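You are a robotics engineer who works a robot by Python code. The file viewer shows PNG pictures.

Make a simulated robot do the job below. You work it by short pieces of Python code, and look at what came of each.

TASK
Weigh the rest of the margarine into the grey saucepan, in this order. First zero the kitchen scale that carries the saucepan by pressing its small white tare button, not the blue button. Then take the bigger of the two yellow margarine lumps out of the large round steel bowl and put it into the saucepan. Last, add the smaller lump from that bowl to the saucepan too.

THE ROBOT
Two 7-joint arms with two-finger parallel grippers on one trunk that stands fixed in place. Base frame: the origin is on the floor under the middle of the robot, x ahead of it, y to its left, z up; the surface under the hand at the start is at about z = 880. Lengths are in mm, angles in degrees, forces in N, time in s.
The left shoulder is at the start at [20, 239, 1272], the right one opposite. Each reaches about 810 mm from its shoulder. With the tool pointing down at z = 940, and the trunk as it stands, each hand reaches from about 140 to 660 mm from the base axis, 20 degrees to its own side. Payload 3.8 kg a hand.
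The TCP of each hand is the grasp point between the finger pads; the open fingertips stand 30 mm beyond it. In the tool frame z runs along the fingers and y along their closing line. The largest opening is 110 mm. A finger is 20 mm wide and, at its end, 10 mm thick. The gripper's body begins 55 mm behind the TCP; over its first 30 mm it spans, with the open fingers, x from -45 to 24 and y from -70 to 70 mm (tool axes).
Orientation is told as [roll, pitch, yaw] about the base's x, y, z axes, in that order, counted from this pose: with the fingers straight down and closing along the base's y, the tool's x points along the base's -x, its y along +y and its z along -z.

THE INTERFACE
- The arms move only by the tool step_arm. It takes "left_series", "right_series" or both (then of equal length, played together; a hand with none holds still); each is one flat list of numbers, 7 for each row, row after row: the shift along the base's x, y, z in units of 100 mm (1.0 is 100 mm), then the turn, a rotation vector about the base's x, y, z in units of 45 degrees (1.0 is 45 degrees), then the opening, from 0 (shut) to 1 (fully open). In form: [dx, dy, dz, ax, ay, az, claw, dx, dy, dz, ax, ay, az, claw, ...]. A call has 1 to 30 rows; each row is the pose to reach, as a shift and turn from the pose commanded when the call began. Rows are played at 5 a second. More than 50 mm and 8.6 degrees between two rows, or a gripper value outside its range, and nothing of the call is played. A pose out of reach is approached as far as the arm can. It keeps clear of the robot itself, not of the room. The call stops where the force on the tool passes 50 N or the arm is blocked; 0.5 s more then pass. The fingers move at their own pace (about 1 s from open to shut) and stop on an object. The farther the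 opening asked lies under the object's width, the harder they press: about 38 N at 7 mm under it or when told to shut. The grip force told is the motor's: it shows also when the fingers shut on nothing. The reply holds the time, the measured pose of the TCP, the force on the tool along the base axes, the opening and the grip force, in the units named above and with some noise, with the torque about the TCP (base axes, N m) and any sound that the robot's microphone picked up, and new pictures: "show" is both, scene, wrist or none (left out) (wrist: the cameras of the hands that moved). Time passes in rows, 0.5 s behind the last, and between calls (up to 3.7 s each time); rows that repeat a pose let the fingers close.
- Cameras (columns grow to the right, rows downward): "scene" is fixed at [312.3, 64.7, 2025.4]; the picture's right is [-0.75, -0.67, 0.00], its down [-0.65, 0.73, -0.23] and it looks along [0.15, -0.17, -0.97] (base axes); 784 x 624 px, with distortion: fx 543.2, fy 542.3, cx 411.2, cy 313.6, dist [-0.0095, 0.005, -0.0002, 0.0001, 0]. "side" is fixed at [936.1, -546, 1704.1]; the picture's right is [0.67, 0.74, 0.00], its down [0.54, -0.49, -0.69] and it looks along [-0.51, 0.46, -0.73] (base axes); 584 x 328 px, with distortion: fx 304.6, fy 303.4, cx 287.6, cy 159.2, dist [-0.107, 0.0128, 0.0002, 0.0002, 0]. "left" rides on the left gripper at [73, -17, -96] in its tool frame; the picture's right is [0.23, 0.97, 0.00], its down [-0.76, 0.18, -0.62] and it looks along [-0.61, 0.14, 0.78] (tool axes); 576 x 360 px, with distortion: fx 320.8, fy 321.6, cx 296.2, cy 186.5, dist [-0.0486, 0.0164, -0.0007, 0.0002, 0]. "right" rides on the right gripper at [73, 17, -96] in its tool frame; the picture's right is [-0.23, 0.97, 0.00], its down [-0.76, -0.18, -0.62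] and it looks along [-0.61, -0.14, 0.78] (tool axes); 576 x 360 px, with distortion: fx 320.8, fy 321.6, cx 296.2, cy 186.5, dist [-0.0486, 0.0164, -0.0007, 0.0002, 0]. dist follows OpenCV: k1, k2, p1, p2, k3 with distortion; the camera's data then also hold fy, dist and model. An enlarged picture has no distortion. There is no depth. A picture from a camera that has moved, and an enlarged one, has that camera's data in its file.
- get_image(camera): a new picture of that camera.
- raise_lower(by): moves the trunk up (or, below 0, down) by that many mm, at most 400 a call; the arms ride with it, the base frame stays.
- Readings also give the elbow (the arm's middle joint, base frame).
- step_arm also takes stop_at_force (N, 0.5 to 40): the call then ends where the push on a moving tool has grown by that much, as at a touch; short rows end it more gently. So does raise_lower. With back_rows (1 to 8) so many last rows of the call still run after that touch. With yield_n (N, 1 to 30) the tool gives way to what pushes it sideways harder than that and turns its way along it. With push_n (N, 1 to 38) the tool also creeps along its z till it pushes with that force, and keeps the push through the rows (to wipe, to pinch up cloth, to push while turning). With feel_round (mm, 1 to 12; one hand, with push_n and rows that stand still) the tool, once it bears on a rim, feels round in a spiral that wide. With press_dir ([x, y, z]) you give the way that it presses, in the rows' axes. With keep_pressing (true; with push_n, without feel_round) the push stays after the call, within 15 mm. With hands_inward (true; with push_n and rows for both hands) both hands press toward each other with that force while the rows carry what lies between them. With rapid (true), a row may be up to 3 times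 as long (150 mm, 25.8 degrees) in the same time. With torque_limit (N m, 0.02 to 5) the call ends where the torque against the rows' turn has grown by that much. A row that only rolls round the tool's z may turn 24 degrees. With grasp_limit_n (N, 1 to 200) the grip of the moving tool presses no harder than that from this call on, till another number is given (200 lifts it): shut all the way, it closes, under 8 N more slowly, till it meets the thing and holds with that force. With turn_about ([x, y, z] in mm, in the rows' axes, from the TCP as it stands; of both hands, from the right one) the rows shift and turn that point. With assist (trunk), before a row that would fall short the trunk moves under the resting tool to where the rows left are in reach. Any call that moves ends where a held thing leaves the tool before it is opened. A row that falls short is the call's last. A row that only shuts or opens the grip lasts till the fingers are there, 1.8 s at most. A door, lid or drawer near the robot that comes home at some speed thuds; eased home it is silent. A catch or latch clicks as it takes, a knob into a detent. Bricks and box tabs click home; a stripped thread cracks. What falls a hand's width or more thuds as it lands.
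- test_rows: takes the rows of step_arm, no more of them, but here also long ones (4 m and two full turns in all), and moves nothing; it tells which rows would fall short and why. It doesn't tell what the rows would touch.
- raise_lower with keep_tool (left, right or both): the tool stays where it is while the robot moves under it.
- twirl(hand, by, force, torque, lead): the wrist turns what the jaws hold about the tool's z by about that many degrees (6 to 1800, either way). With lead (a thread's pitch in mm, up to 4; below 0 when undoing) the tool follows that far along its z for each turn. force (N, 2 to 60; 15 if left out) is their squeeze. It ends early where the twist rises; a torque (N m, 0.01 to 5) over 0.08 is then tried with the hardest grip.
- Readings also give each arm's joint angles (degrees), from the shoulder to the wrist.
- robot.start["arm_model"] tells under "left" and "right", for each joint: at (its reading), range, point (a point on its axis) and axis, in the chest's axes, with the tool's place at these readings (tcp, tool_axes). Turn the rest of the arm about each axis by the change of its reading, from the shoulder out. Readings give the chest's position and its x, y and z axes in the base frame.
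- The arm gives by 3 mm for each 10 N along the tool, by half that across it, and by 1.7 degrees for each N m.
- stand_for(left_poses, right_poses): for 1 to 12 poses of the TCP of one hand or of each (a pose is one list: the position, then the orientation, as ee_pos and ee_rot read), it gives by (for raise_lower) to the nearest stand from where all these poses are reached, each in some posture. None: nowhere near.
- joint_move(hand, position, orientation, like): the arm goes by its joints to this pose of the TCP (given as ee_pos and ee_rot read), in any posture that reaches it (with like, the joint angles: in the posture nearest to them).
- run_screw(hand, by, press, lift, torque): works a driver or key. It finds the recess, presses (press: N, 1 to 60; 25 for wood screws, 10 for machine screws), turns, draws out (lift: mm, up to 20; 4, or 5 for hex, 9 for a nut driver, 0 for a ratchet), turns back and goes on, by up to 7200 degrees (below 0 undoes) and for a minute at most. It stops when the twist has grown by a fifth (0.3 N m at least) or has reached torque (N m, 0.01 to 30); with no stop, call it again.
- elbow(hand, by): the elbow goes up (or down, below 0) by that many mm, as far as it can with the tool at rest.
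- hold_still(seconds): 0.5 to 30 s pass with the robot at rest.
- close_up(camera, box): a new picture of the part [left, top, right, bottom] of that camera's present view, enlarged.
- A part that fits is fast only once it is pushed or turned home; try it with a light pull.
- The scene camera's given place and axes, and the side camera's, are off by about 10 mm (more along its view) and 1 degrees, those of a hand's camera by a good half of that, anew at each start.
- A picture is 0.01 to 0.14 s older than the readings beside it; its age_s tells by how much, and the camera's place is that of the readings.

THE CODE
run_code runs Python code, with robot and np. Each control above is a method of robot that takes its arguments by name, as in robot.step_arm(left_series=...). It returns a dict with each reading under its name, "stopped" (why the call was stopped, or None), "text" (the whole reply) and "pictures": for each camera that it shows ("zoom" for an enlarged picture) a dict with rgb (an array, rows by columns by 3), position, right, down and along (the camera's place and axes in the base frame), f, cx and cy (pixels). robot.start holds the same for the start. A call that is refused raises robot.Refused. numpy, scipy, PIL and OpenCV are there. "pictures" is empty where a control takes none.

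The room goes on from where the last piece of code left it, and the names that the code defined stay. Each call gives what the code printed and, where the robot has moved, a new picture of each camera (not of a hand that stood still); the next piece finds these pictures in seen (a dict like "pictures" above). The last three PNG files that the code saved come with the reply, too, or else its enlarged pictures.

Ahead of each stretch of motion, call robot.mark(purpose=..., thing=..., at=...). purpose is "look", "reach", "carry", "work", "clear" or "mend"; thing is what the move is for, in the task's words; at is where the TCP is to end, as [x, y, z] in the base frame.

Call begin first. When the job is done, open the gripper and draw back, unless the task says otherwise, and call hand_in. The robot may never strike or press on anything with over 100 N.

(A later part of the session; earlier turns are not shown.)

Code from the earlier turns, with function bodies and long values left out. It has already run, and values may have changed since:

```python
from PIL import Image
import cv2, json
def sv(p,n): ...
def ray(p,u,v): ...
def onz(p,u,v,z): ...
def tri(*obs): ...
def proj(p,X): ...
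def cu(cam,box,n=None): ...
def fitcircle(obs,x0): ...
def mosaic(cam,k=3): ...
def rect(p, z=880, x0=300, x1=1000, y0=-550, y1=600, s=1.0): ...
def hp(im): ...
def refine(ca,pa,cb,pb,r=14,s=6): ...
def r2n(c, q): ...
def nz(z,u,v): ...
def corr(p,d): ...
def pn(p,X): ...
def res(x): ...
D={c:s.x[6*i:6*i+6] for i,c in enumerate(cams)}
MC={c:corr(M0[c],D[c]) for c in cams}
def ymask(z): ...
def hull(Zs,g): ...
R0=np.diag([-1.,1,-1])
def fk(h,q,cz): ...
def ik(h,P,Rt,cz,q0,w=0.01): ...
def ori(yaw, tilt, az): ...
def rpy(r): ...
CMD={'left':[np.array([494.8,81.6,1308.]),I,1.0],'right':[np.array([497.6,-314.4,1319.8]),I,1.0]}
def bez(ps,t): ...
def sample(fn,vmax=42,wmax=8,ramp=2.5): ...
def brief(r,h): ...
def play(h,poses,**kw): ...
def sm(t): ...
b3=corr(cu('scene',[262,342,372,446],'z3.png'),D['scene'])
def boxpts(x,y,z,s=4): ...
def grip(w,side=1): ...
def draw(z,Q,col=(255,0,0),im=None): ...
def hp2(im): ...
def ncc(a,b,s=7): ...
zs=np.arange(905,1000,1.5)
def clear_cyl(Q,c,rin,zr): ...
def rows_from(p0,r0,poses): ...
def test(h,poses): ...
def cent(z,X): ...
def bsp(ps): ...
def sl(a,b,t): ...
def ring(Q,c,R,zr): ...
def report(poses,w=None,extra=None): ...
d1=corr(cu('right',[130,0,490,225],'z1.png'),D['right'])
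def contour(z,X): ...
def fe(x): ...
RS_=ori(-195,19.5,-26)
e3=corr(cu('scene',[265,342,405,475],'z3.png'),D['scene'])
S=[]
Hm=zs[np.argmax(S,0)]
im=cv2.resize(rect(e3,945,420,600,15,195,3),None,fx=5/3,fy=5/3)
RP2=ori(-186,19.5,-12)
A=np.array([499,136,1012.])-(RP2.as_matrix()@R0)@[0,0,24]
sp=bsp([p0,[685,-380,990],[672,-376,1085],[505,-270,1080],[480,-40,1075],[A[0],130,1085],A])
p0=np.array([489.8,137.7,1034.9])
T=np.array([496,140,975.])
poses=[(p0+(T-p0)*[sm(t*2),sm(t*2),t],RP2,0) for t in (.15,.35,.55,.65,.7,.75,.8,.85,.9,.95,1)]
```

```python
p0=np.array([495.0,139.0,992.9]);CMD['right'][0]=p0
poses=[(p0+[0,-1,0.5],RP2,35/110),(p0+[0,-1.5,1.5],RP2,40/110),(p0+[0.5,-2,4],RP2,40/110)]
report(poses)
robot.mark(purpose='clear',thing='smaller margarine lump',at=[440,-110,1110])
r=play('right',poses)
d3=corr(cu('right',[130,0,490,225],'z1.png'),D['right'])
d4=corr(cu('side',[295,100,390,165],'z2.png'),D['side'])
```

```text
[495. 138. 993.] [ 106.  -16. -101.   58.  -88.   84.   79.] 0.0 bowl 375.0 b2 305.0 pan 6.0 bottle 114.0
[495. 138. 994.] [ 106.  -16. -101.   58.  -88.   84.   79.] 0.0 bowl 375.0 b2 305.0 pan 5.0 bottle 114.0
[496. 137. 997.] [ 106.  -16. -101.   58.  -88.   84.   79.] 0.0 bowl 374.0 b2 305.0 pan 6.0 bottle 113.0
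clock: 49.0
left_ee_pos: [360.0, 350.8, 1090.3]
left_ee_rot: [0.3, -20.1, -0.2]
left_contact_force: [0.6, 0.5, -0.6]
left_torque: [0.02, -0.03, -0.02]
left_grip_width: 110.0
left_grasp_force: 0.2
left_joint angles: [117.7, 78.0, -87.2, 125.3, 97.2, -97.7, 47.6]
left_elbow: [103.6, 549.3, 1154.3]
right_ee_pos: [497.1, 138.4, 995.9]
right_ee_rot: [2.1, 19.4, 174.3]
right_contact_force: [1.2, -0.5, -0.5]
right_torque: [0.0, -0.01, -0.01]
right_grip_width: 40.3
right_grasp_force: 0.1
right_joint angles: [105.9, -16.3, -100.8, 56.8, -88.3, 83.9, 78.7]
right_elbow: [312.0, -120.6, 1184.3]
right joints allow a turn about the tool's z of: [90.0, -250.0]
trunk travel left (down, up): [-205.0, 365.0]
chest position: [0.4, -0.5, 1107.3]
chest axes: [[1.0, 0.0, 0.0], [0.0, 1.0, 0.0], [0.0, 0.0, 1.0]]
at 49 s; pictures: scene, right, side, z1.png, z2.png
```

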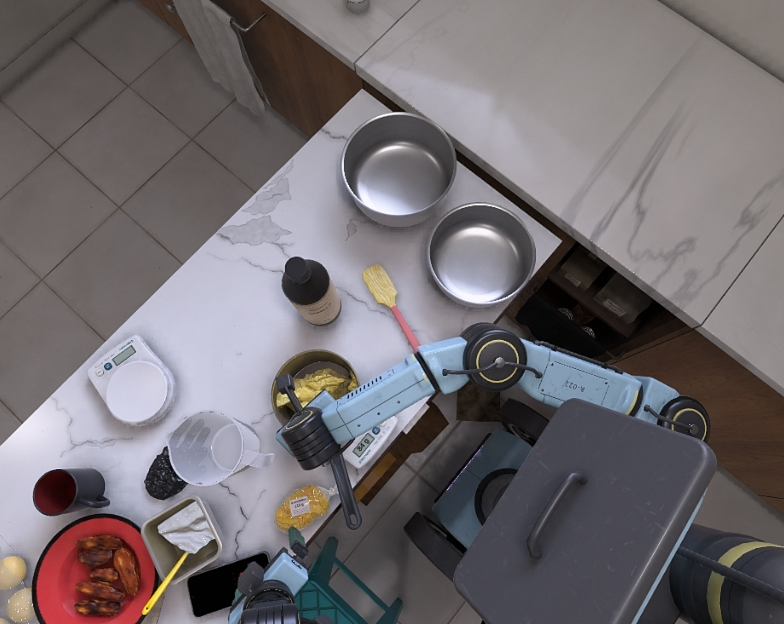

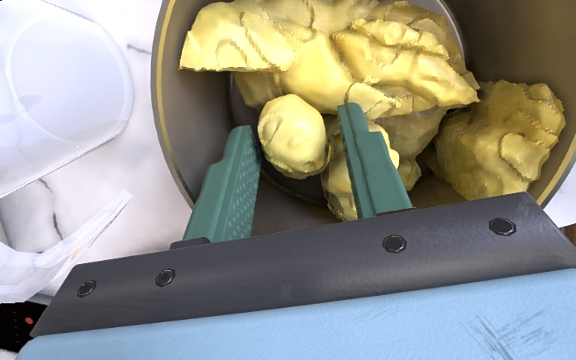

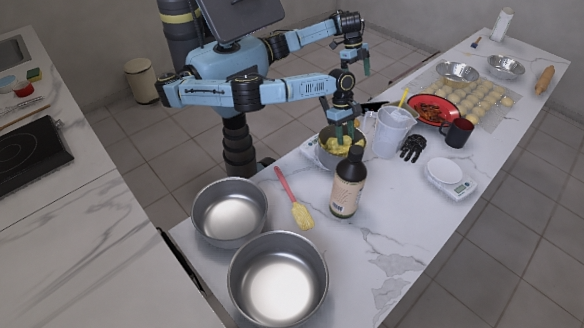

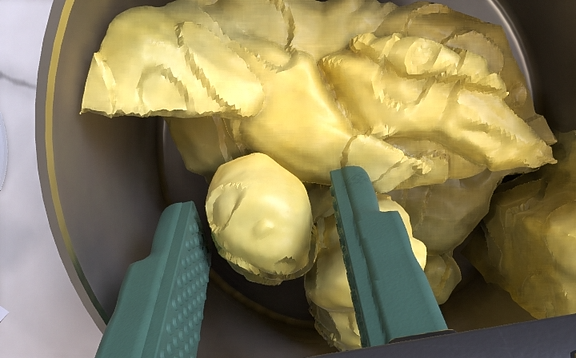

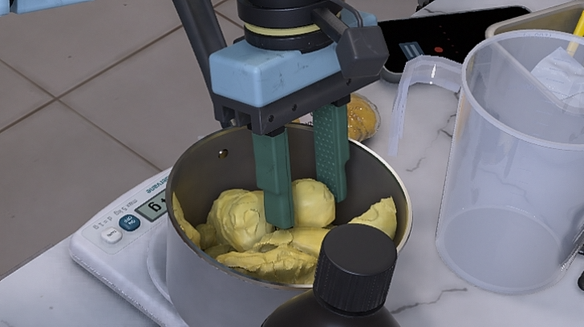

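```python
p0=np.array([496.5,138,996.2]);CMD['right'][0]=p0
A=np.array([440,-110,1110.])
sp=bsp([p0,[496,136,1050],[480,110,1110],A])
poses=sample(lambda t:(sp(t),RP2,40/110+70/110*sm((t-.45)/.5)),vmax=38,ramp=3)
report(poses);assert test('right',poses)
r=play('right',poses)
f1=corr(cu('scene',[265,342,405,475],'z1.png'),D['scene'])
f2=corr(cu('side',[295,100,390,165],'z2.png'),D['side'])
```

```text
[ 496.  137. 1005.] [ 107.  -16. -100.   57.  -88.   85.   78.] 0.0 bowl 376.0 b2 307.0 pan 7.0 bottle 113.0
[ 495.  134. 1025.] [109. -15. -99.  57. -87.  86.  78.] 0.0 bowl 378.0 b2 310.0 pan 19.0 bottle 111.0
[ 489.  118. 1054.] [112. -12. -97.  61. -85.  88.  78.] 0.0 bowl 371.0 b2 305.0 pan 40.0 bottle 103.0
[ 482.   91. 1076.] [114.  -6. -96.  68. -84.  90.  79.] 0.0 bowl 351.0 b2 282.0 pan 52.0 bottle 89.0
[ 474.   58. 1091.] [116.   0. -95.  76. -83.  91.  81.] 0.0 bowl 322.0 b2 246.0 pan 62.0 bottle 80.0
[ 466.   23. 1099.] [117.   7. -94.  83. -82.  92.  82.] 0.0 bowl 294.0 b2 210.0 pan 72.0 bottle 78.0
[ 459.  -13. 1105.] [118.  13. -94.  90. -82.  92.  82.] 0.0 bowl 268.0 b2 177.0 pan 73.0 bottle 81.0
[ 451.  -49. 1108.] [119.  19. -94.  96. -82.  92.  82.] 0.0 bowl 247.0 b2 151.0 pan 79.0 bottle 89.0
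[ 445.  -81. 1110.] [120.  25. -94. 101. -82.  93.  81.] 0.0 bowl 232.0 b2 133.0 pan 94.0 bottle 103.0
[ 442. -102. 1110.] [120.  29. -94. 104. -82.  93.  80.] 0.0 bowl 224.0 b2 125.0 pan 107.0 bottle 114.0
[ 440. -110. 1110.] [120.  30. -94. 105. -82.  93.  80.] 0.0 bowl 220.0 b2 122.0 pan 112.0 bottle 120.0
11 every row is in reach
clock: 51.6
left_ee_pos: [360.1, 350.8, 1090.2]
left_ee_rot: [0.3, -20.1, -0.2]
left_contact_force: [-0.2, -0.4, -0.4]
left_torque: [-0.01, 0.01, 0.02]
left_grip_width: 110.0
left_grasp_force: 0.0
left_joint angles: [117.7, 78.0, -87.2, 125.3, 97.2, -97.6, 47.6]
left_elbow: [103.6, 549.3, 1154.3]
right_ee_pos: [438.9, -109.3, 1110.5]
right_ee_rot: [2.2, 19.5, 174.6]
right_contact_force: [-0.4, -0.2, 0.3]
right_torque: [-0.03, 0.0, -0.01]
right_grip_width: 107.8
right_grasp_force: 0.0
right_joint angles: [119.3, 30.1, -92.8, 105.0, -82.3, 93.7, 79.8]
right_elbow: [277.0, -372.8, 1252.2]
right joints allow a turn about the tool's z of: [90.0, -250.0]
trunk travel left (down, up): [-205.0, 365.0]
chest position: [0.4, -0.5, 1107.3]
chest axes: [[1.0, -0.0001, 0.0], [0.0001, 1.0, 0.0], [0.0, 0.0, 1.0]]
at 52 s; pictures: scene, right, side, z1.png, z2.png
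```

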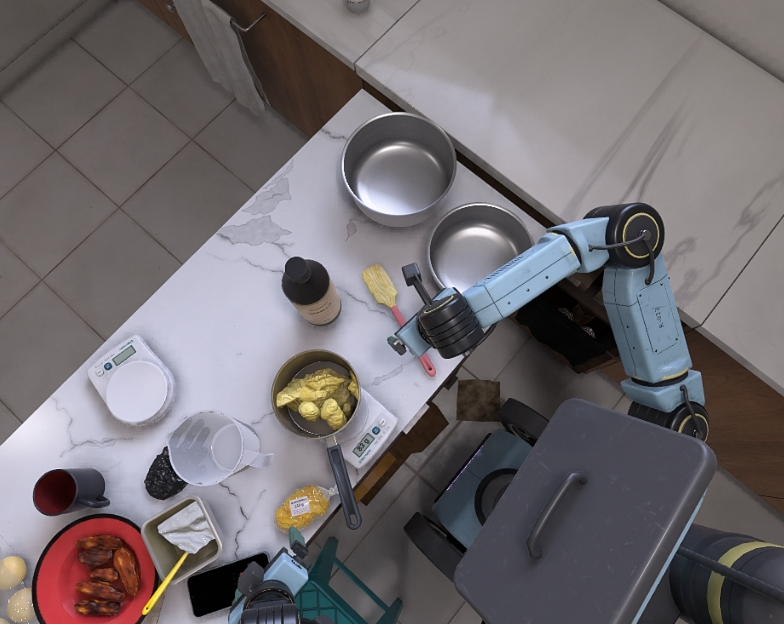

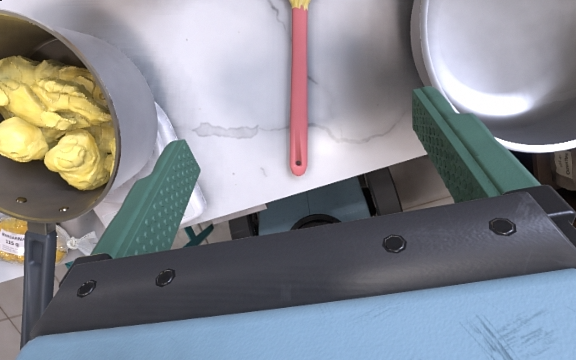

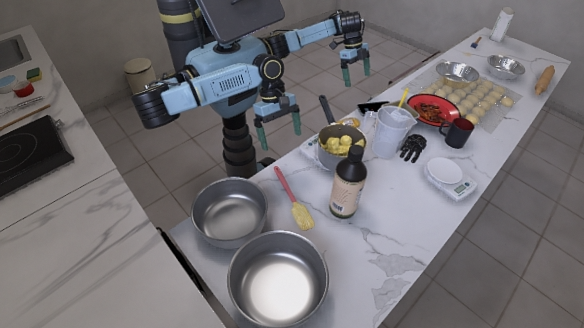

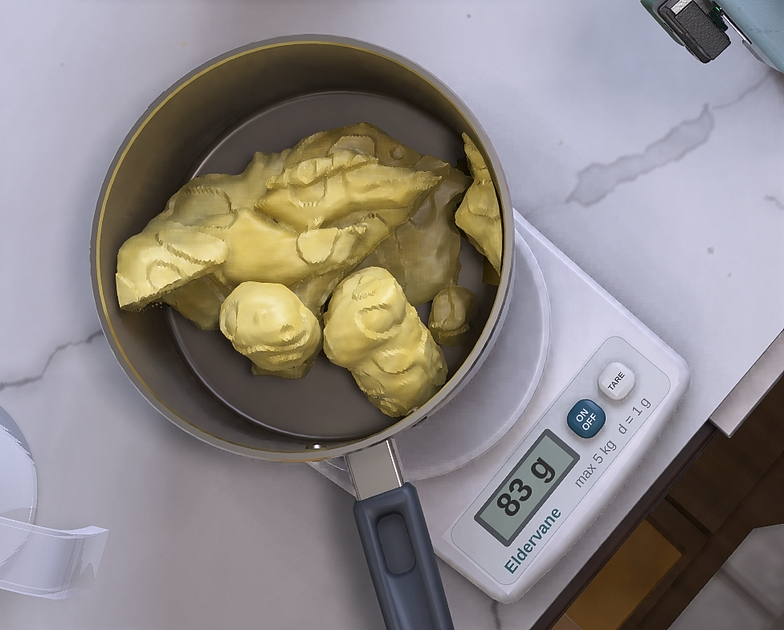

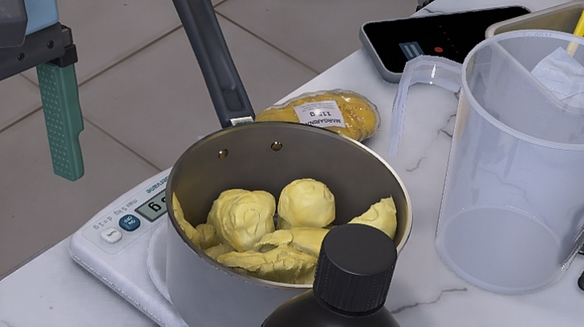

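Request:
hand_in()

```text
Handed in.
```

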